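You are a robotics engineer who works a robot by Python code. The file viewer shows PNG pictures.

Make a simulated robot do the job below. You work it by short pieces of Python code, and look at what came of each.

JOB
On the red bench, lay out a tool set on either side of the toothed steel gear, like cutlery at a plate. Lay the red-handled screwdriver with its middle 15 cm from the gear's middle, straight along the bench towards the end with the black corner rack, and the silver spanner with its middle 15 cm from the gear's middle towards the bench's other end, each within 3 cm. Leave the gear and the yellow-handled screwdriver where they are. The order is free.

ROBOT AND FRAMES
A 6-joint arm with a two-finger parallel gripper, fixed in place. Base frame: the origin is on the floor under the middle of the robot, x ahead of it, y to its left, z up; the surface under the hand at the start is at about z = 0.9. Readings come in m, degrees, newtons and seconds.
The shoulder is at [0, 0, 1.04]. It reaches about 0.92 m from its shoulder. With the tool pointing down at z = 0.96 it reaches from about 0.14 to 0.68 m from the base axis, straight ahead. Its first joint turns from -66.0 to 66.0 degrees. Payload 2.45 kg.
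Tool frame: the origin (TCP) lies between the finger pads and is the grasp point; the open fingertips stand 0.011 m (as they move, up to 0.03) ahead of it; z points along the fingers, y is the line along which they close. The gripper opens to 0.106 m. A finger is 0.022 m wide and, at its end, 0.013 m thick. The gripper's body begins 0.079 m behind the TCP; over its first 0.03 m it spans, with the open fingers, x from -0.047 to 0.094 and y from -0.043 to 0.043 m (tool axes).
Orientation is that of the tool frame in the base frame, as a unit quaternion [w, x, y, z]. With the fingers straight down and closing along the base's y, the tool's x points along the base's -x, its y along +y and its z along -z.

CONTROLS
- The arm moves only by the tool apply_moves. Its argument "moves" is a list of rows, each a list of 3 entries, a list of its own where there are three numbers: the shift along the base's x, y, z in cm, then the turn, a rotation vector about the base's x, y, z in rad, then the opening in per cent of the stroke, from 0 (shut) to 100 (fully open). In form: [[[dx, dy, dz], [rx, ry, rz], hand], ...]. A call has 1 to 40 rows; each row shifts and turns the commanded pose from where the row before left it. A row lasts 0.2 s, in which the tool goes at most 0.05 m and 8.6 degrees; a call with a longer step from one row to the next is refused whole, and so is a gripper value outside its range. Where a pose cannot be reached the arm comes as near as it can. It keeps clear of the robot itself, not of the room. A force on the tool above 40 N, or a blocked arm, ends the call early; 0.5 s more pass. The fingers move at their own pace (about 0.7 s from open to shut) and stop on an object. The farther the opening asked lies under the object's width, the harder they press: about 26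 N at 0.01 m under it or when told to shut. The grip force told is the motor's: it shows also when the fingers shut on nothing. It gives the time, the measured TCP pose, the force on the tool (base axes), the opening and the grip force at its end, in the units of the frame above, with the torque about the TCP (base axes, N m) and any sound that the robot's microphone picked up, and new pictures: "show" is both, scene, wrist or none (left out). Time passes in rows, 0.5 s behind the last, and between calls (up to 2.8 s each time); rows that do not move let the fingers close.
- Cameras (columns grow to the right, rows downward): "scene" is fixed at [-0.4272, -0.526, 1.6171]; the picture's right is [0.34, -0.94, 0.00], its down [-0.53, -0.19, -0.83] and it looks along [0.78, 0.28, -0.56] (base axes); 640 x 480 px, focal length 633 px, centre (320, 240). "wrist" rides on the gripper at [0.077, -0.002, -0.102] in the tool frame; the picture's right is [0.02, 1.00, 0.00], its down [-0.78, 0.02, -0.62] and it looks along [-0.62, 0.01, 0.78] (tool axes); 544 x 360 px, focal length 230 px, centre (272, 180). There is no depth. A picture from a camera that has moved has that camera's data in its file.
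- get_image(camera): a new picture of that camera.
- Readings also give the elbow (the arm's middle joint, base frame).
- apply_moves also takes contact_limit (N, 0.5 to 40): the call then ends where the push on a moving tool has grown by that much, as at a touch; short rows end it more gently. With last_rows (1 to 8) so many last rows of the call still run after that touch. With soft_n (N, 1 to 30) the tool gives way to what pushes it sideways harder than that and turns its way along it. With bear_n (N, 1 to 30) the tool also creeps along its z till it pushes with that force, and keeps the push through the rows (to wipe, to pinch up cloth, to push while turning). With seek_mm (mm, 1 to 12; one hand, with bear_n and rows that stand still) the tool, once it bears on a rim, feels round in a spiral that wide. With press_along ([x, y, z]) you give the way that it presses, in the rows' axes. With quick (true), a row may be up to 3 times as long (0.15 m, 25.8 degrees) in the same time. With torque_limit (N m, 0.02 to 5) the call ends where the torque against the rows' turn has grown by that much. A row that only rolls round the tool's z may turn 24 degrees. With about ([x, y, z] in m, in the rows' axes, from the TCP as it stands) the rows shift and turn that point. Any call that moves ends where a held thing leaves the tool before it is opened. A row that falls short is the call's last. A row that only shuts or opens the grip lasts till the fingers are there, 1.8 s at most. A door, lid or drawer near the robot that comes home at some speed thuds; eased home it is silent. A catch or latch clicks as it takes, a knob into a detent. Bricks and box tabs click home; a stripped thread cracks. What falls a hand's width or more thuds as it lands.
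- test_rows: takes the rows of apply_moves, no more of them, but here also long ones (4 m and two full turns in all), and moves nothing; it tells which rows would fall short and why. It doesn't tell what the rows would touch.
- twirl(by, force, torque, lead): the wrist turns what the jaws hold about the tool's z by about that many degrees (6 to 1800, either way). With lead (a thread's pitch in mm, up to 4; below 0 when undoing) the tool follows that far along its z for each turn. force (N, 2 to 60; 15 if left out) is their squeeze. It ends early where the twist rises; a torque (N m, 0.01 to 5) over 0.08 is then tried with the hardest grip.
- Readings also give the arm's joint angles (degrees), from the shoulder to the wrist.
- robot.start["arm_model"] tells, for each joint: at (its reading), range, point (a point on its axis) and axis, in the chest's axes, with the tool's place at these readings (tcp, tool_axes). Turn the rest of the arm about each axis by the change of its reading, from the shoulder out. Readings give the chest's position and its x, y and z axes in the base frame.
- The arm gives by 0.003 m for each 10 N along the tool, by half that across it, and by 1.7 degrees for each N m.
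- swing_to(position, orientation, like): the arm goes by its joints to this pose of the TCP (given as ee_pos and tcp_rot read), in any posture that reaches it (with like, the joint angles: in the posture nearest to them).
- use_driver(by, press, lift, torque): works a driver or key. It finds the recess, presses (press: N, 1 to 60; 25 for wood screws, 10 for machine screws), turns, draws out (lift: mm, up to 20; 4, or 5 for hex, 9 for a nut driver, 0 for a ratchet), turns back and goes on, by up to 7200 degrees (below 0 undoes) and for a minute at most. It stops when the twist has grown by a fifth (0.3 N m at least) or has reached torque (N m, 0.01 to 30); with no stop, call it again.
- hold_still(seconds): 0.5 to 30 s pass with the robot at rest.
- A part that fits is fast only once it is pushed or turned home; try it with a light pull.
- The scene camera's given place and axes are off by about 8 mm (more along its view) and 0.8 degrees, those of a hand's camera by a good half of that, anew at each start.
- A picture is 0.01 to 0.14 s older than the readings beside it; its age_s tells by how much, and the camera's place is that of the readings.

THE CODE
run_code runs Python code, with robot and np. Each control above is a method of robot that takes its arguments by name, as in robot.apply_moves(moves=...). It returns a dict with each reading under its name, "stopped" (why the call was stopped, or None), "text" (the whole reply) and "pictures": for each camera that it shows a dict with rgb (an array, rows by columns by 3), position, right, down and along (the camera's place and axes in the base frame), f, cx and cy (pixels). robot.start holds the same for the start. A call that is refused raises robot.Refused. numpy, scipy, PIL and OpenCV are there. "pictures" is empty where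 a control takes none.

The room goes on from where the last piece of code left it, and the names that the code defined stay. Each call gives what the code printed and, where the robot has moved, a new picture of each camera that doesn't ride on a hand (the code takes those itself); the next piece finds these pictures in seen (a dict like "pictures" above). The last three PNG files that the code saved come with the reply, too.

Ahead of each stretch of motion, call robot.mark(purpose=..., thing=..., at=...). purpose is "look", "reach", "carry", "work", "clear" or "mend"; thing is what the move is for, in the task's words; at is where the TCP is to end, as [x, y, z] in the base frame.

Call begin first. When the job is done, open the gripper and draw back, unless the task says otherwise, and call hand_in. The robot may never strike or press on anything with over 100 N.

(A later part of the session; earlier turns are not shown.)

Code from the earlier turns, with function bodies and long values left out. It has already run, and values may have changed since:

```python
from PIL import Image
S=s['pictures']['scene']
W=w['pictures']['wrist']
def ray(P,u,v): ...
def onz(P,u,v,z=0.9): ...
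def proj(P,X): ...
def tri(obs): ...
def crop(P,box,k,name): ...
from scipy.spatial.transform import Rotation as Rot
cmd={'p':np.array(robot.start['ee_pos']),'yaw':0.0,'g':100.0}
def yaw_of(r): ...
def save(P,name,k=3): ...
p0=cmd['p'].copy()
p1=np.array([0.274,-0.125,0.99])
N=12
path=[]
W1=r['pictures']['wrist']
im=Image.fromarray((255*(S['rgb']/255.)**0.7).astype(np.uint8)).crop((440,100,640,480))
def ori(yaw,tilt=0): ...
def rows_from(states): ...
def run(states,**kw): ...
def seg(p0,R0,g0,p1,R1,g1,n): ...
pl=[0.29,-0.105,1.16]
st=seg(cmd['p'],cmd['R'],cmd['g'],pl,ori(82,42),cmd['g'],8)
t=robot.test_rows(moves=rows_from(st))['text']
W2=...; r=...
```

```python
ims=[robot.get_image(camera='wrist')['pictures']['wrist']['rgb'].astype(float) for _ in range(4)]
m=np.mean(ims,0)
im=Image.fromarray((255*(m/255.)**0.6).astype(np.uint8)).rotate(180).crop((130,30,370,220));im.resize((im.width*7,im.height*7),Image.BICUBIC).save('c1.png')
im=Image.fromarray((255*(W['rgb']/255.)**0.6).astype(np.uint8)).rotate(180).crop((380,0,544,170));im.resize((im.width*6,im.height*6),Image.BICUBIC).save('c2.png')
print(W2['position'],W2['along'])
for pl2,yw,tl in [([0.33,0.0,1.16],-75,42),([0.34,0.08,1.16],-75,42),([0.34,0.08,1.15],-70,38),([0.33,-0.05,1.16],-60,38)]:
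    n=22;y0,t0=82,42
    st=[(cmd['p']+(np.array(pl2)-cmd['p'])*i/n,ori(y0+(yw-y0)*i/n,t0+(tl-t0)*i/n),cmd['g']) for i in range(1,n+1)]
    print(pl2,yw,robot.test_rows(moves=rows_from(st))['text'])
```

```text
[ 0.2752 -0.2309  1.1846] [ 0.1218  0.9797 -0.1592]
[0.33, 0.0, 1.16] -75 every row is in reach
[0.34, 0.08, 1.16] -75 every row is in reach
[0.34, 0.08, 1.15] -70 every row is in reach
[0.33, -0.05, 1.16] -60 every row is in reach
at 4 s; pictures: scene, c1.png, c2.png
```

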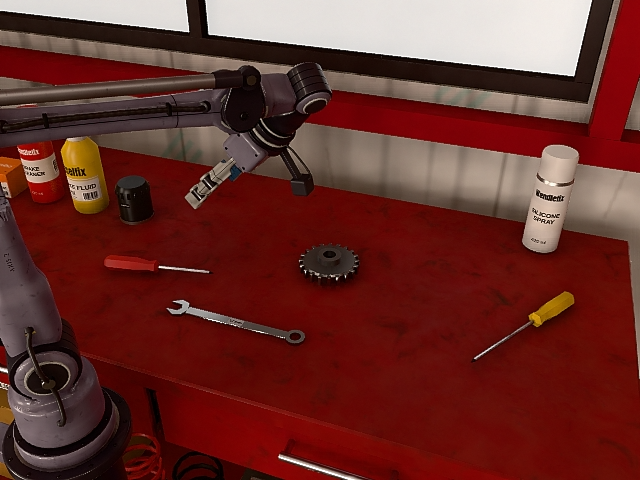

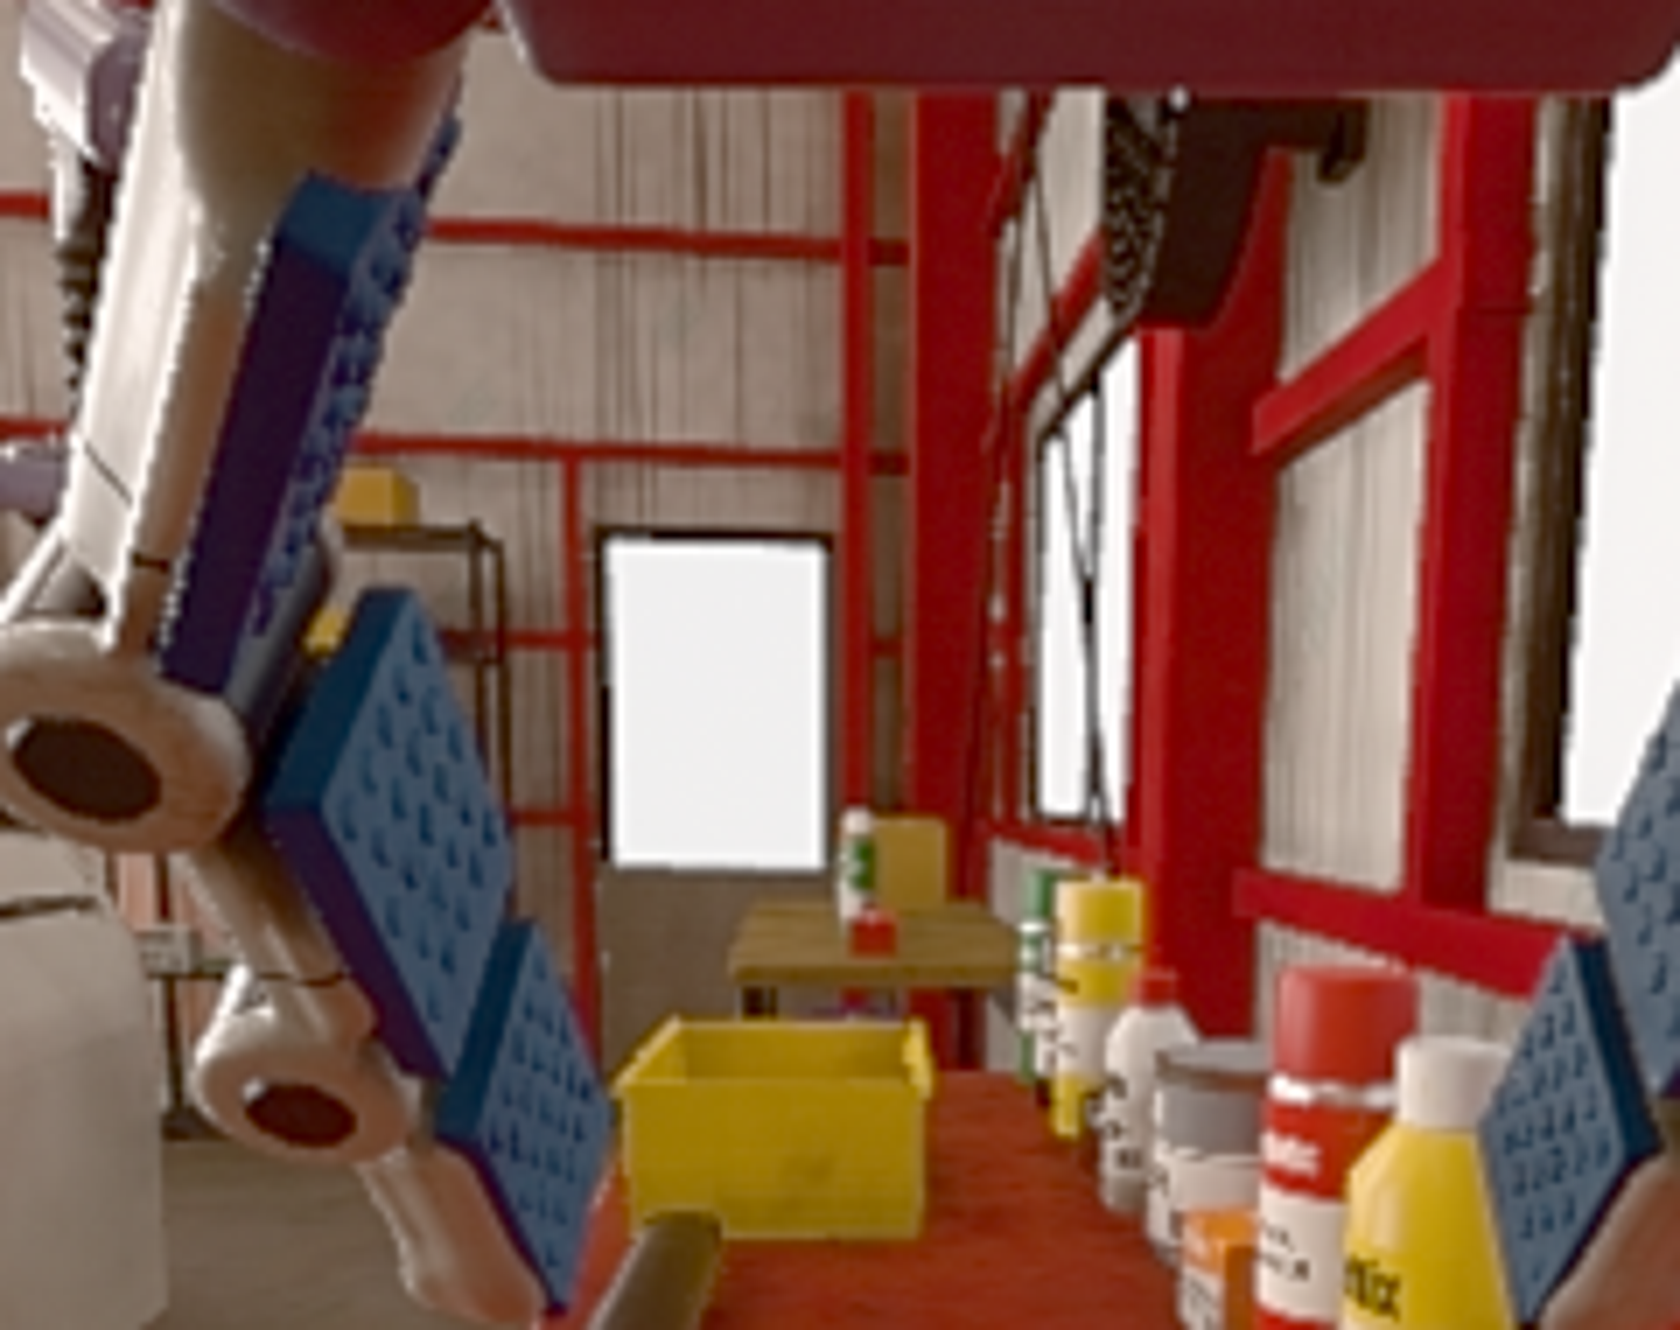

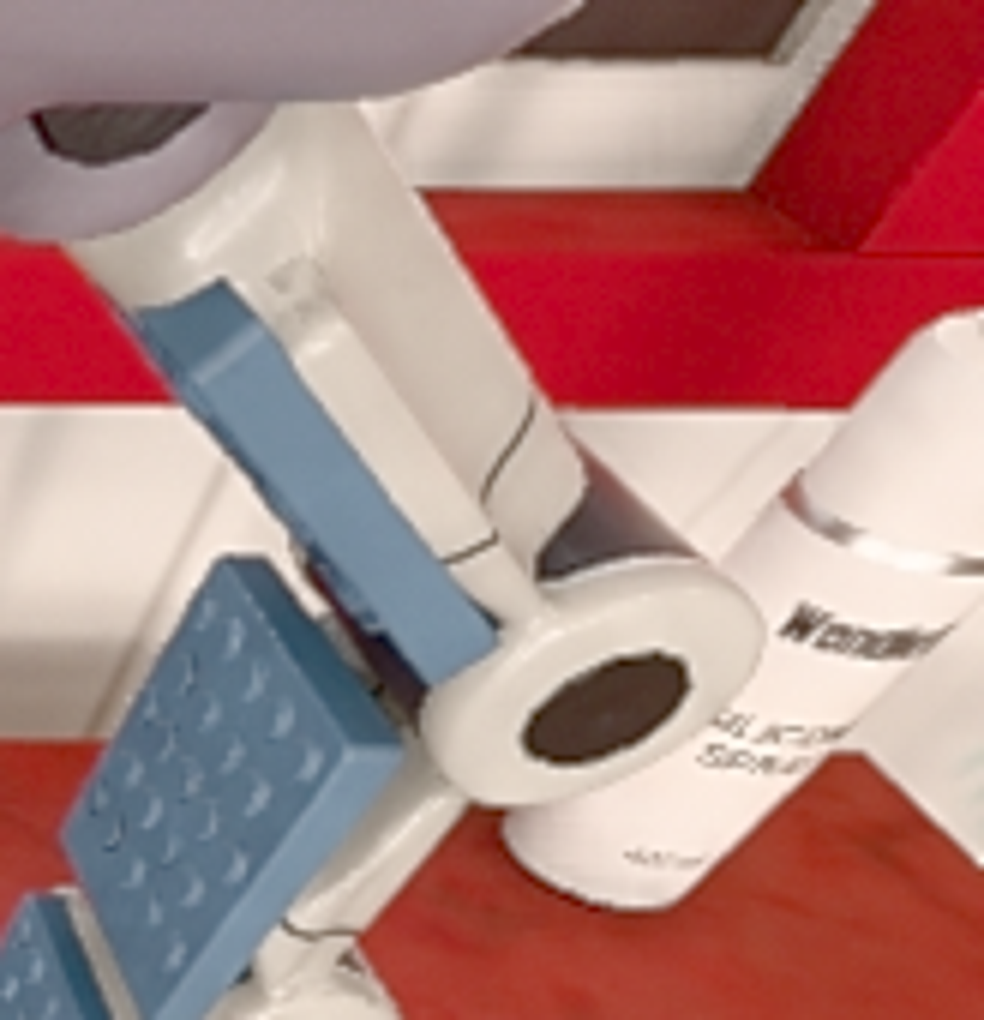

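```python
def swingpath(p1,y0,t0,y1,t1,g1,n):
    a=lambda y,t: np.radians(t)*np.array([np.sin(np.radians(y)),-np.cos(np.radians(y)),0])
    out=[]
    for i in range(1,n+1):
        s=i/n
        out.append((cmd['p']+(np.array(p1)-cmd['p'])*s,Rot.from_rotvec(a(y0,t0)*(1-s)+a(y1,t1)*s)*ori(y0+(y1-y0)*s),cmd['g']+(g1-cmd['g'])*s))
    return out
pl2=[0.335,0.075,1.14]
st=swingpath(pl2,82,42,-78,34,cmd['g'],22)
print([round(np.degrees(np.linalg.norm(r_[1])),1) for r_ in rows_from(st)])
t=robot.test_rows(moves=rows_from(st))['text'];print(t)
if 'every row' in t:
    robot.mark(purpose='look',thing='black corner rack',at=pl2)
    r=run(st,show='wrist');W3=r['pictures']['wrist']
    Image.fromarray((255*(W3['rgb']/255.)**0.75).astype(np.uint8)).rotate(180).resize((1632,1080),Image.LANCZOS).save('w3.png')
```

```text
[np.float64(7.9), np.float64(7.9), np.float64(7.9), np.float64(7.9), np.float64(7.9), np.float64(7.9), np.float64(7.9), np.float64(7.9), np.float64(7.9), np.float64(7.9), np.float64(7.9), np.float64(7.9), np.float64(7.9), np.float64(7.9), np.float64(7.9), np.float64(7.9), np.float64(7.9), np.float64(7.9), np.float64(7.9), np.float64(7.9), np.float64(7.9), np.float64(7.9)]
every row is in reach
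{'time': 8.4, 'ee_pos': [0.3349, 0.0749, 1.1407], 'force': [0.0, 0.8, 0.2], 'moment': [-0.04, 0.04, -0.01], 'finger_gap': 0.0797, 'gripper_force': 0.2, 'joint angles': [-33.0, -3.8, 0.0, 94.7, -32.7, 101.4, 107.5]}
["joints allow a turn about the tool's z of: [60.0, -280.0]"]
stopped None yaw (np.float64(-77.99674735189824), array([ 0.1208, -0.5521, -0.825 ]))
at 8 s; pictures: scene, w3.png
```

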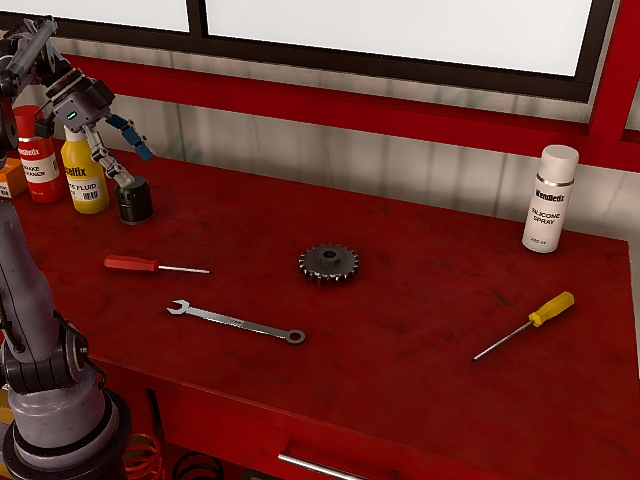

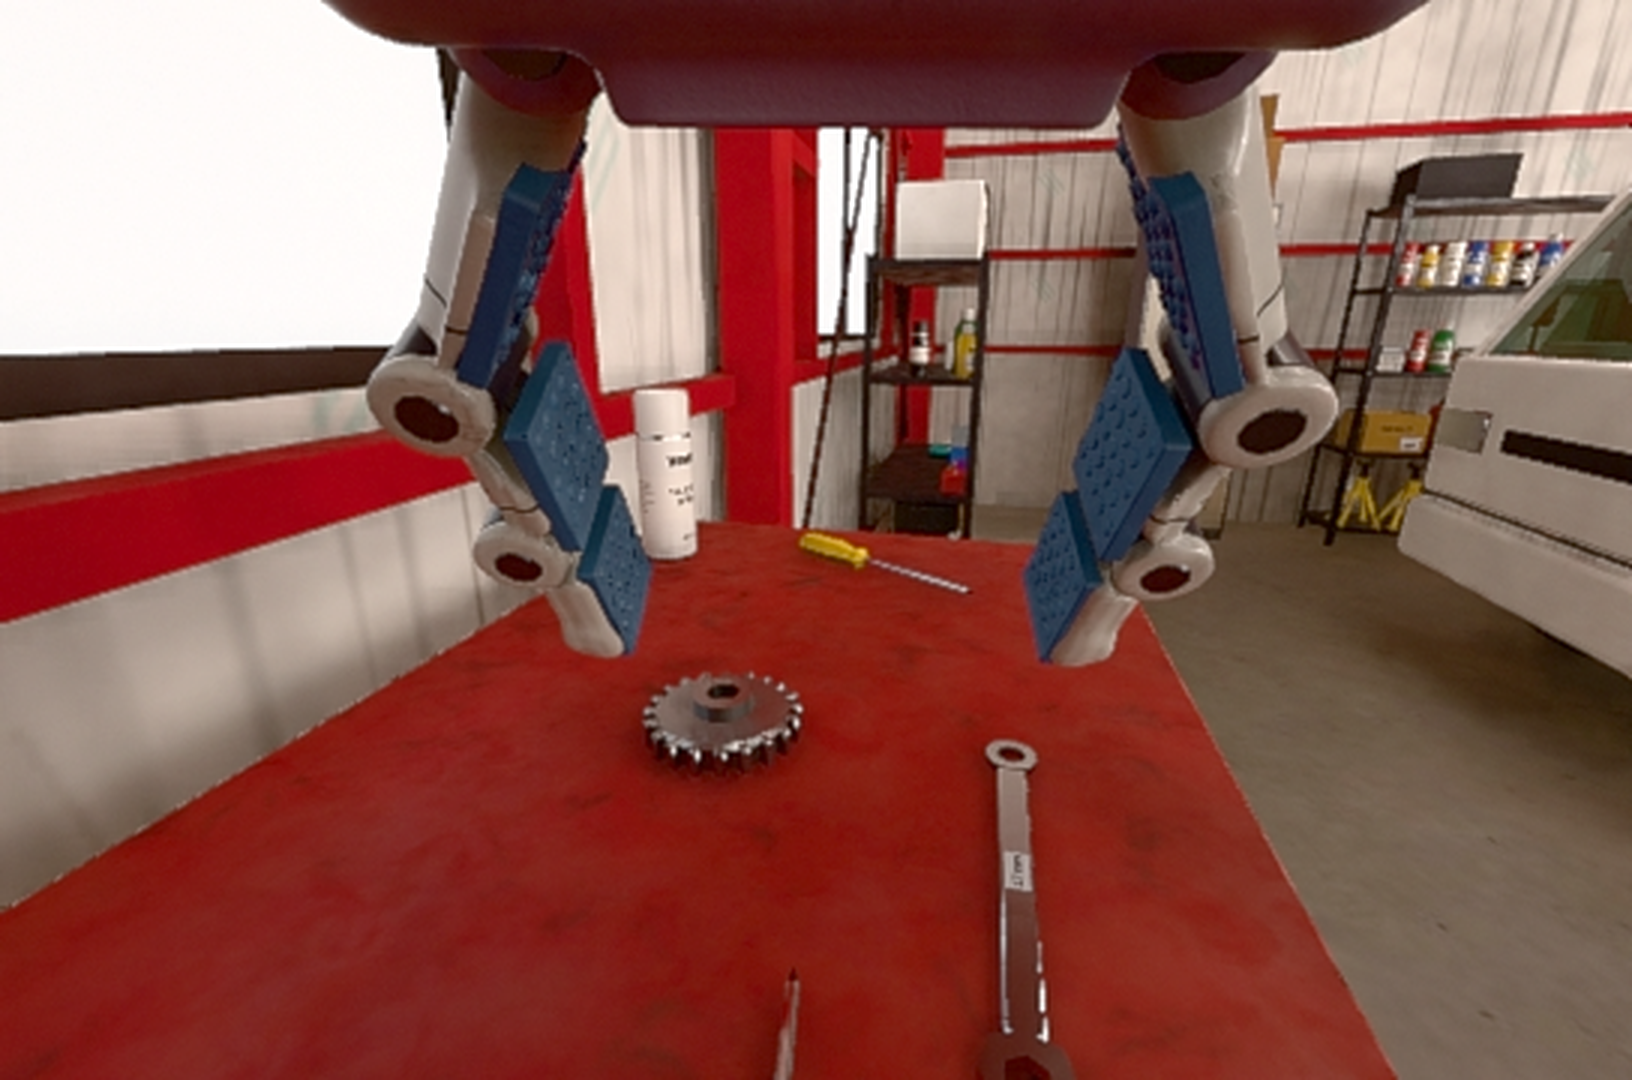

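```python
from scipy.optimize import least_squares
u3=lambda u,v:(u/3,v/3); r3=lambda u,v:(544-u/3,360-v/3)
cams={'S':S,'W':W,'W1':W1,'W2':W2,'W3':W3}
obs={'gear':{'S':u3(988,763),'W':u3(580,461),'W1':u3(401,344),'W3':r3(723,691)},
'tip':{'S':u3(638,818),'W':u3(895,291),'W1':u3(822,394),'W3':r3(793,967)},
'neck':{'S':u3(474,801),'W':u3(1088,260),'W1':u3(976,470),'W2':r3(897,962)},
'end':{'S':u3(312,785),'W':u3(1293,228)},
'ring':{'S':u3(885,1009),'W':u3(490,65),'W3':r3(1011,754)},
'label':{'S':u3(707,966),'W':u3(718,73),'W1':u3(801,110),'W3':r3(1017,871)},
'jaw1':{'S':u3(519,903),'W':u3(978,105),'W1':u3(981,303)},
'jaw2':{'S':u3(499,926),'W':u3(981,54),'W1':u3(1004,269)},
'filtertop':{'S':u3(397,548),'W1':u3(972,775),'W2':r3(1064,711)}}
def adj(P,x):
    B=np.array([P['right'],P['down'],P['along']]).T
    B2=B@Rot.from_rotvec(x[3:6]).as_matrix()
    Q=dict(P);Q['position']=P['position']+B@x[:3];Q['right'],Q['down'],Q['along']=B2.T;return Q
def ba():
    names=list(obs);X0=np.concatenate([tri([(cams[c],*uv) for c,uv in obs[n].items()])[0] for n in names])
    def f(x):
        C={c:adj(P,x[:6] if c[0]=='S' else x[6:12]) for c,P in cams.items()}
        res=[x[:3]/0.006,x[3:6]/0.01,x[6:9]/0.003,x[9:12]/0.006]
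        for i,n in enumerate(names):
            for c,uv in obs[n].items(): res.append((proj(C[c],x[12+3*i:15+3*i])-uv)/0.6)
        return np.concatenate(res)
    s=least_squares(f,np.r_[np.zeros(12),X0]);sd=np.sqrt(np.diag(np.linalg.inv(s.jac.T@s.jac)))
    print('rms',np.sqrt(np.mean(s.fun[12:]**2))*0.6,s.x[:12])
    X={n:s.x[12+3*i:15+3*i] for i,n in enumerate(names)}
    for i,n in enumerate(names):print(n,X[n],sd[12+3*i:15+3*i])
    return s.x[:6],s.x[6:12],X
xs,xw,X=ba()
```

```text
rms 0.2713819007121305 [-0.0012  0.0014  0.0059  0.0044  0.0022  0.0012  0.0043  0.0022 -0.0027
 -0.0008  0.0068 -0.0041]
gear [ 0.4773 -0.2155  0.9357] [0.0012 0.0013 0.002 ]
tip [ 0.3734 -0.0284  0.9186] [0.0006 0.0007 0.0016]
neck [0.3529 0.0731 0.9204] [0.0009 0.0017 0.0022]
end [0.3337 0.1763 0.9199] [0.0016 0.0027 0.0031]
ring [ 0.276  -0.2275  0.9105] [0.001  0.0011 0.0018]
label [ 0.2762 -0.1208  0.9092] [0.0007 0.0007 0.0017]
jaw1 [0.2847 0.0033 0.9129] [0.0009 0.0011 0.0024]
jaw2 [0.265  0.0019 0.911 ] [0.0008 0.001  0.0023]
filtertop [0.5074 0.2178 0.9896] [0.0034 0.0046 0.0029]
at 8 s; pictures: none, as the robot has not moved
```

```python
robot.mark(purpose='reach',thing='red-handled screwdriver',at=[0.344,0.123,0.936])
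st=seg(cmd['p'],cmd['R'],cmd['g'],[0.344,0.123,0.99],ori(-79),55,7)
r=run(st,show='wrist');W4=robot.get_image(camera='wrist')['pictures']['wrist'];save(W4,'w4.png')
print({n:proj(adj(W4,xw),X[n])*3 for n in X})
```

```text
{'time': 10.2, 'ee_pos': [0.3434, 0.1226, 0.9918], 'force': [-0.7, 0.7, 0.5], 'moment': [0.0, -0.01, 0.01], 'finger_gap': 0.0579, 'gripper_force': 0.0, 'joint angles': [-19.6, 1.9, 0.0, 117.8, 0.0, 90.1, 98.4]}
["joints allow a turn about the tool's z of: [70.0, -270.0]"]
stopped None yaw (np.float64(-78.8044263975175), array([-0.0013, -0.0015, -1.    ]))
{'gear': array([901.288 , 958.1876]), 'tip': array([790.4882, 709.0129]), 'neck': array([791.0494, 506.1876]), 'end': array([799.6895, 118.7623]), 'ring': array([555.0532, 887.0975]), 'label': array([554.9166, 782.9906]), 'jaw1': array([573.5835, 610.5111]), 'jaw2': array([520.4485, 601.1021]), 'filtertop': array([2060.9301,  176.087 ])}
at 10 s; pictures: scene, w4.png
```

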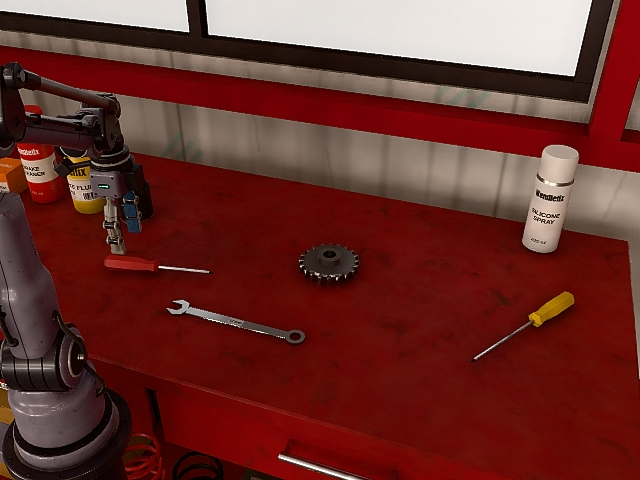

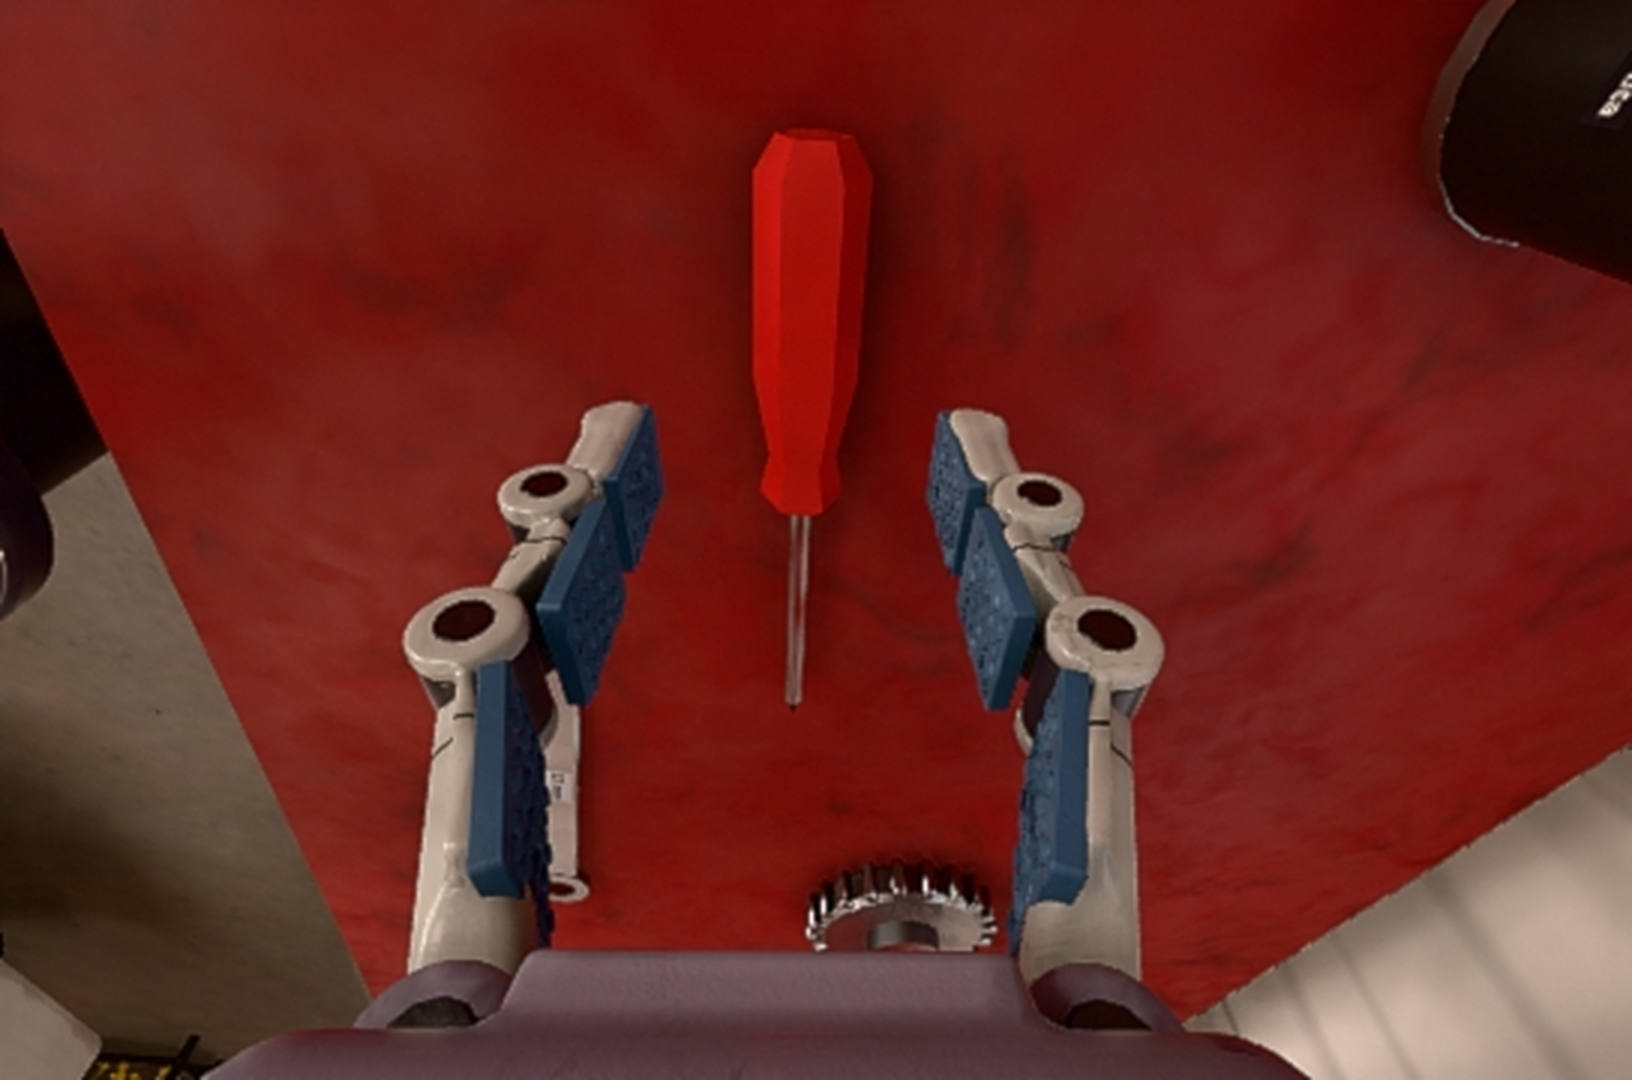

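```python
cams['W4']=W4
obs['tip']['W4']=u3(793,712);obs['label']['W4']=u3(558,786);obs['ring']['W4']=u3(561,889);obs['end']['W4']=u3(814,133)
xs,xw,X=ba()
A=adj(W4,xw)
for z in (0.914,0.918):
    L=[onz(A,u/3,v/3,z) for u,v in[(753,172),(873,176),(755,378),(858,381),(793,712),(814,133)]]
    print(z,L,np.linalg.norm(L[0]-L[1]),np.linalg.norm(L[2]-L[3]),(L[0]+L[1])/2,(L[2]+L[3])/2)
def toolpt(P,r,u,v,ax,val):
    w_,x,y,z=r['tcp_rot'];M=Rot.from_quat([x,y,z,w_]).as_matrix()
    o,d=ray(P,u/3,v/3);o=M.T@(o-np.array(r['ee_pos']));d=M.T@d
    return o+d*(val-o[ax])/d[ax]
for P in (W4,A): print([toolpt(P,r,u,v,0,0.011) for u,v in[(652,406),(940,412)]])
print(W4['position'],r['pictures']['wrist']['position'])
```

```text
rms 0.3485435966365638 [-0.0026  0.0022  0.0093  0.0044  0.0039  0.0056  0.0028  0.0001 -0.0018
 -0.0051  0.007   0.0002]
gear [ 0.4763 -0.2162  0.9356] [0.0011 0.001  0.0019]
tip [ 0.3733 -0.0293  0.9183] [0.0005 0.0006 0.0015]
neck [0.3529 0.0713 0.922 ] [0.0008 0.0013 0.0019]
end [0.3359 0.1749 0.9203] [0.0008 0.0007 0.002 ]
ring [ 0.2762 -0.2273  0.9101] [0.0009 0.0009 0.0016]
label [ 0.2763 -0.121   0.9092] [0.0006 0.0006 0.0015]
jaw1 [0.2854 0.0024 0.9134] [0.0008 0.0009 0.0023]
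jaw2 [0.2658 0.0011 0.9115] [0.0008 0.0009 0.0022]
filtertop [0.5063 0.2138 0.9914] [0.0028 0.0037 0.0026]
0.914 [array([0.3242, 0.163 , 0.914 ]), array([0.352 , 0.1683, 0.914 ]), array([0.3333, 0.1114, 0.914 ]), array([0.362 , 0.1168, 0.914 ]), array([ 0.3739, -0.0346,  0.914 ]), array([0.3364, 0.1739, 0.914 ])] 0.028318456619646718 0.029186968572918907 [0.3381 0.1656 0.914 ] [0.3476 0.1141 0.914 ]
0.918 [array([0.3243, 0.1638, 0.918 ]), array([0.3515, 0.169 , 0.918 ]), array([0.3332, 0.1133, 0.918 ]), array([0.3613, 0.1186, 0.918 ]), array([ 0.373 , -0.0294,  0.918 ]), array([0.3363, 0.1745, 0.918 ])] 0.027693399567670734 0.028542741354700862 [0.3379 0.1664 0.918 ] [0.3472 0.116  0.918 ]
[array([ 0.011 , -0.0323,  0.0232]), array([0.011 , 0.0256, 0.0231])]
[array([ 0.011 , -0.0286,  0.0224]), array([0.011 , 0.0297, 0.0223])]
[0.3278 0.1978 1.0938] [0.3278 0.1978 1.0938]
at 10 s; pictures: none, as the robot has not moved
```

```python
def ease(p1,R1,g1,fr):
    rv=(R1*cmd['R'].inv()).as_rotvec()
    return [(cmd['p']+(np.array(p1)-cmd['p'])*s,Rot.from_rotvec(rv*s)*cmd['R'],cmd['g']+(g1-cmd['g'])*s) for s in fr]
pg=np.array([0.3458,0.125,0.9335])
robot.mark(purpose='reach',thing='red-handled screwdriver',at=pg.tolist())
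st=ease(pg,ori(-79.8),50,[0.3,0.62,0.87,1])+[(pg,ori(-79.8),32),(pg,ori(-79.8),12),(pg,ori(-79.8),12)]
r=run(st,show='wrist');W5=r['pictures']['wrist'];save(W5,'w5.png');rg=r
```

```text
{'time': 12.5, 'ee_pos': [0.3464, 0.122, 0.9374], 'force': [-0.5, -0.7, 1.2], 'moment': [0.02, 0.0, -0.01], 'finger_gap': 0.0287, 'gripper_force': 26.1, 'joint angles': [-19.6, 8.6, 0.0, 130.1, 0.0, 90.1, 99.3]}
['mean force: [0.29, 0.17, 0.04]', "joints allow a turn about the tool's z of: [70.0, -270.0]"]
stopped None yaw (np.float64(-79.69908651993681), array([-0.0013, -0.0015, -1.    ]))
at 13 s; pictures: scene, w5.png
```

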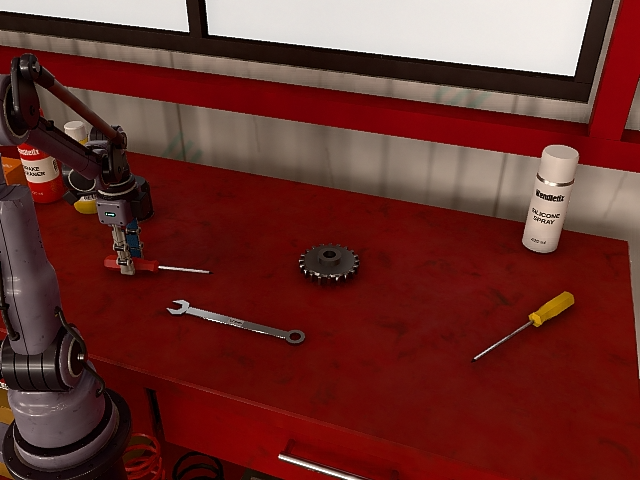

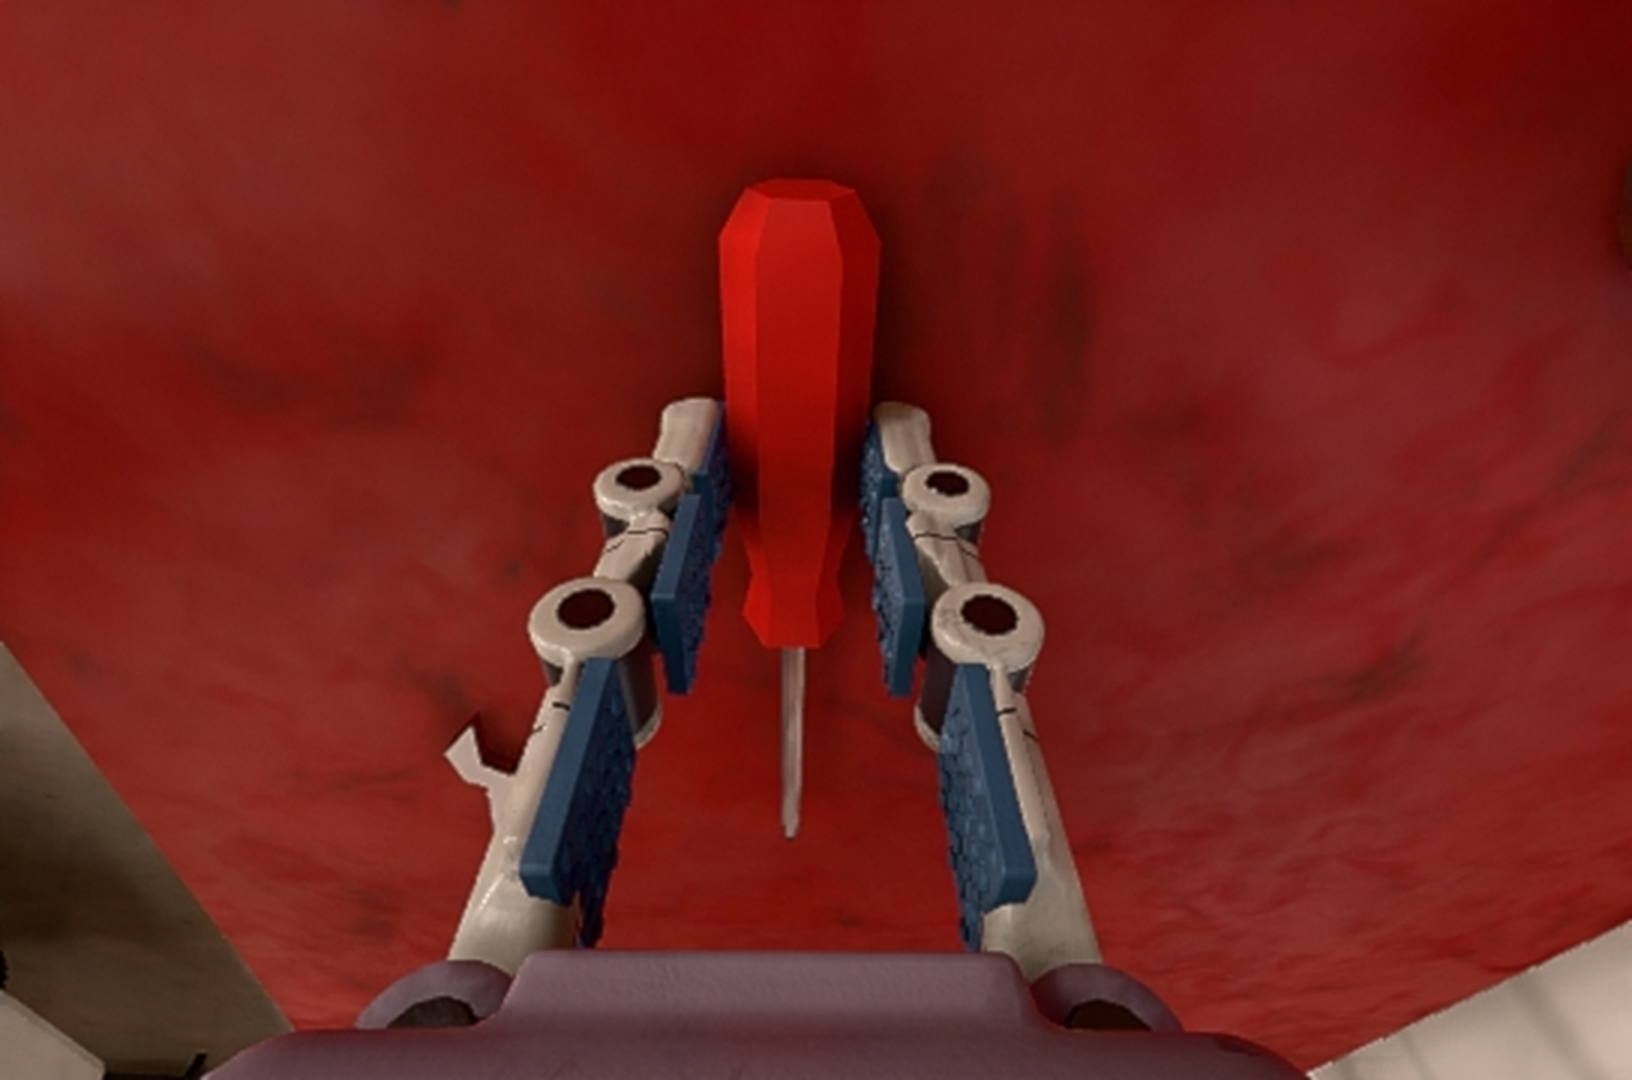

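```python
def sm(t): t=np.clip(t,0,1); return t*t*(3-2*t)
def arc(p1,R1,ztop,n,g=None,lead=0.1,tail=0.1,up=0.3,down=0.35):
    p0=cmd['p'];p1=np.array(p1,float);rv=(R1*cmd['R'].inv()).as_rotvec();out=[]
    for i in range(1,n+1):
        t=i/n;tt=np.clip((t-lead)/(1-lead-tail),0,1);s=sm(tt);sr=0.5*s+0.5*tt
        q=p0+(p1-p0)*s
        q[2]=p0[2]+(ztop-p0[2])*sm(t/up)+(p1[2]-ztop)*sm((t-1+down)/down)
        out.append((q,Rot.from_rotvec(rv*sr)*cmd['R'],cmd['g'] if g is None else cmd['g']+(g-cmd['g'])*s))
    return out
def rebase(r): cmd['p']=np.array(r['ee_pos']);cmd['R']=ori(yaw_of(r)[0])
rebase(r)
G=X['gear'].copy()
pt=np.array([G[0]-0.047,G[1]-0.15,0.9374])
st=arc(pt+[0,0,0.012],ori(0),1.025,21)
rw=rows_from(st);print(max(np.linalg.norm(a[0]) for a in rw),max(np.degrees(np.linalg.norm(a[1])) for a in rw))
t=robot.test_rows(moves=rw)['text'];print(t)
if 'every row' in t:
    robot.mark(purpose='carry',thing='red-handled screwdriver',at=pt.tolist())
    r=run(st,show='wrist');W6=r['pictures']['wrist'];save(W6,'w6.png')
```

```text
4.416192741574475 5.925789465020433
every row is in reach
{'time': 17.0, 'ee_pos': [0.4273, -0.3642, 0.9476], 'force': [-0.8, -0.3, -0.6], 'moment': [0.0, -0.02, -0.02], 'finger_gap': 0.0287, 'gripper_force': 25.9, 'joint angles': [40.6, 38.9, 0.0, 112.3, 0.2, 90.0, -40.6]}
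["joints allow a turn about the tool's z of: [210.0, -130.0]"]
stopped None yaw (np.float64(-0.11482035879717206), array([ 0.002,  0.004, -1.   ]))
at 17 s; pictures: scene, w6.png
```

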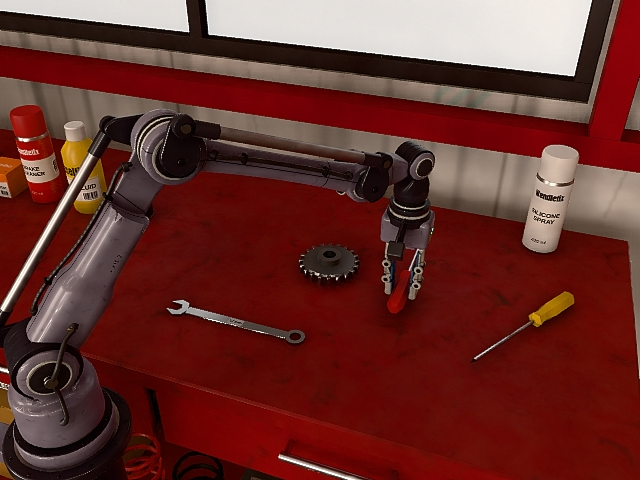

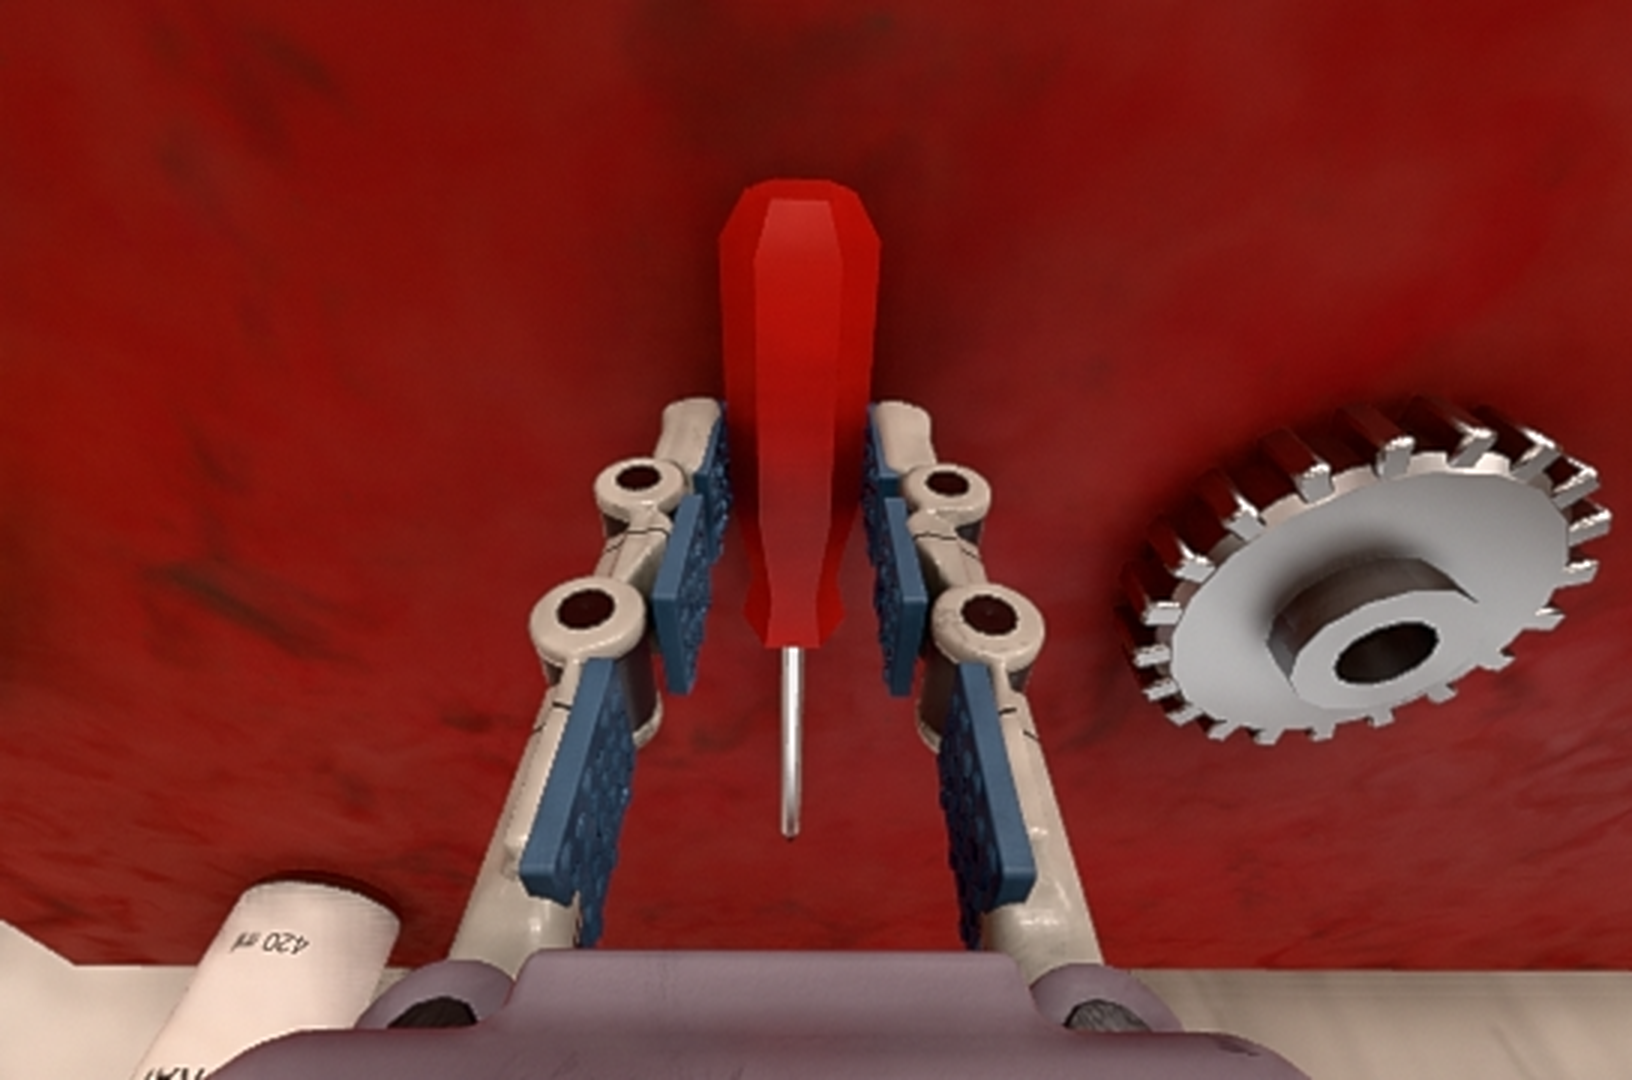

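```python
cams['W6']=W6;obs['gear']['W6']=u3(1387,653);cams['W5']=W5;obs['jaw2']['W5']=u3(472,726);obs['tip']['W5']=u3(790,840);obs['end']['W5']=u3(800,190)
xs,xw,X=ba();G=X['gear'].copy()
rebase(r)
st=ease(cmd['p']+[0.001,-0.001,-0.014],cmd['R'],cmd['g'],[0.25,0.5,0.65,0.77,0.89,1])
r=run(st,contact_limit=3)
```

```text
rms 0.40118317490241046 [-0.0032  0.0026  0.0068  0.0038  0.0049  0.0062  0.0035  0.0008 -0.0018
 -0.0021  0.0053  0.0001]
gear [ 0.4767 -0.217   0.934 ] [0.0008 0.0006 0.0011]
tip [ 0.373  -0.0294  0.9176] [0.0005 0.0006 0.0013]
neck [0.353  0.0717 0.9208] [0.0008 0.0013 0.0018]
end [0.3363 0.1751 0.9194] [0.0008 0.0006 0.0018]
ring [ 0.2756 -0.2279  0.9091] [0.0008 0.0009 0.0014]
label [ 0.276  -0.1212  0.9084] [0.0005 0.0006 0.0014]
jaw1 [0.2852 0.0027 0.9121] [0.0008 0.0009 0.0022]
jaw2 [0.2655 0.0022 0.9086] [0.0006 0.0006 0.0013]
filtertop [0.507  0.2142 0.9901] [0.0027 0.0036 0.0025]
{'time': 18.6, 'ee_pos': [0.4295, -0.3652, 0.9378], 'force': [0.1, 0.5, -0.4], 'moment': [0.04, 0.01, 0.0], 'finger_gap': 0.0287, 'gripper_force': 25.4, 'joint angles': [40.5, 40.0, 0.0, 113.8, 0.2, 90.1, -40.5]}
["joints allow a turn about the tool's z of: [210.0, -130.0]", "stopped in row 5: the force on the tool changed by as much as was asked; the commanded pose now lies on the row's line, as far along as the tool got"]
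stopped stopped in row 5: the force on the tool changed by as much as was asked; the commanded pose now lies on the row's line, as far along as the tool got yaw (np.float64(-0.11482035879717206), array([ 0.002,  0.004, -1.   ]))
at 19 s; pictures: scene
```

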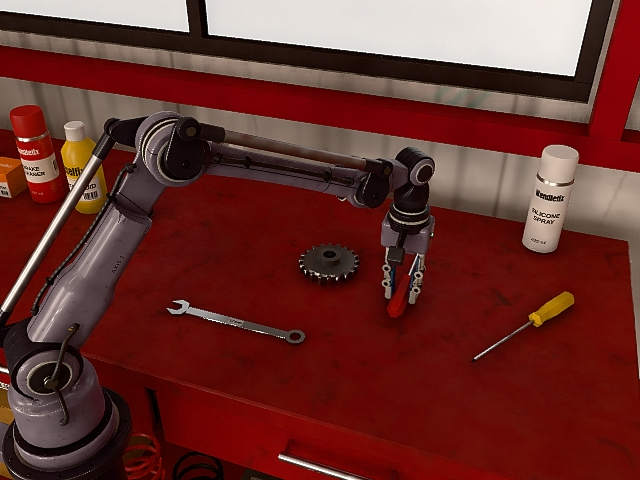

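```python
rebase(r);p=cmd['p'].copy();R0=cmd['R']
robot.mark(purpose='clear',thing='red-handled screwdriver',at=(p+[0,0,0.045]).tolist())
r=run([(p,R0,34),(p,R0,45),(p+[0,0,0.015],R0,45),(p+[0,0,0.045],R0,45)],show='wrist');W7=r['pictures']['wrist'];r7=r;save(W7,'w7.png')
rebase(r)
ph=np.array([0.276,-0.121,0.965])
st=arc(ph,ori(90),1.015,15,g=36,lead=0,tail=0.05,up=0.3,down=0.45)
rw=rows_from(st);print(max(np.linalg.norm(a[0]) for a in rw),max(np.degrees(np.linalg.norm(a[1])) for a in rw))
t=robot.test_rows(moves=rw)['text'];print(t)
if 'every row' in t and r['gripper_force']<3:
    robot.mark(purpose='reach',thing='silver spanner',at=[0.276,-0.121,0.931])
    r=run(st,show='wrist');W8=robot.get_image(camera='wrist')['pictures']['wrist'];save(W8,'w8.png')
```

```text
{'time': 20.3, 'ee_pos': [0.4289, -0.3657, 0.9837], 'force': [0.2, 0.5, 0.5], 'moment': [0.0, 0.02, -0.04], 'finger_gap': 0.0472, 'gripper_force': 0.2, 'joint angles': [40.5, 37.0, 0.0, 106.1, 0.2, 90.1, -40.5]}
["joints allow a turn about the tool's z of: [210.0, -130.0]"]
stopped None yaw (np.float64(-0.11459106246551529), array([ 0.   ,  0.004, -1.   ]))
3.023885144024374 7.883864964626449
every row is in reach
{'time': 23.5, 'ee_pos': [0.2759, -0.121, 0.9631], 'force': [0.1, 0.5, -0.6], 'moment': [-0.01, 0.01, 0.01], 'finger_gap': 0.0382, 'gripper_force': 0.0, 'joint angles': [23.5, -7.0, 0.0, 123.8, -0.1, 89.9, -113.3]}
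["joints allow a turn about the tool's z of: [280.0, -50.0]"]
stopped None yaw (np.float64(89.83786138229313), array([ 0.0014, -0.0014, -1.    ]))
at 24 s; pictures: scene, w7.png, w8.png
```

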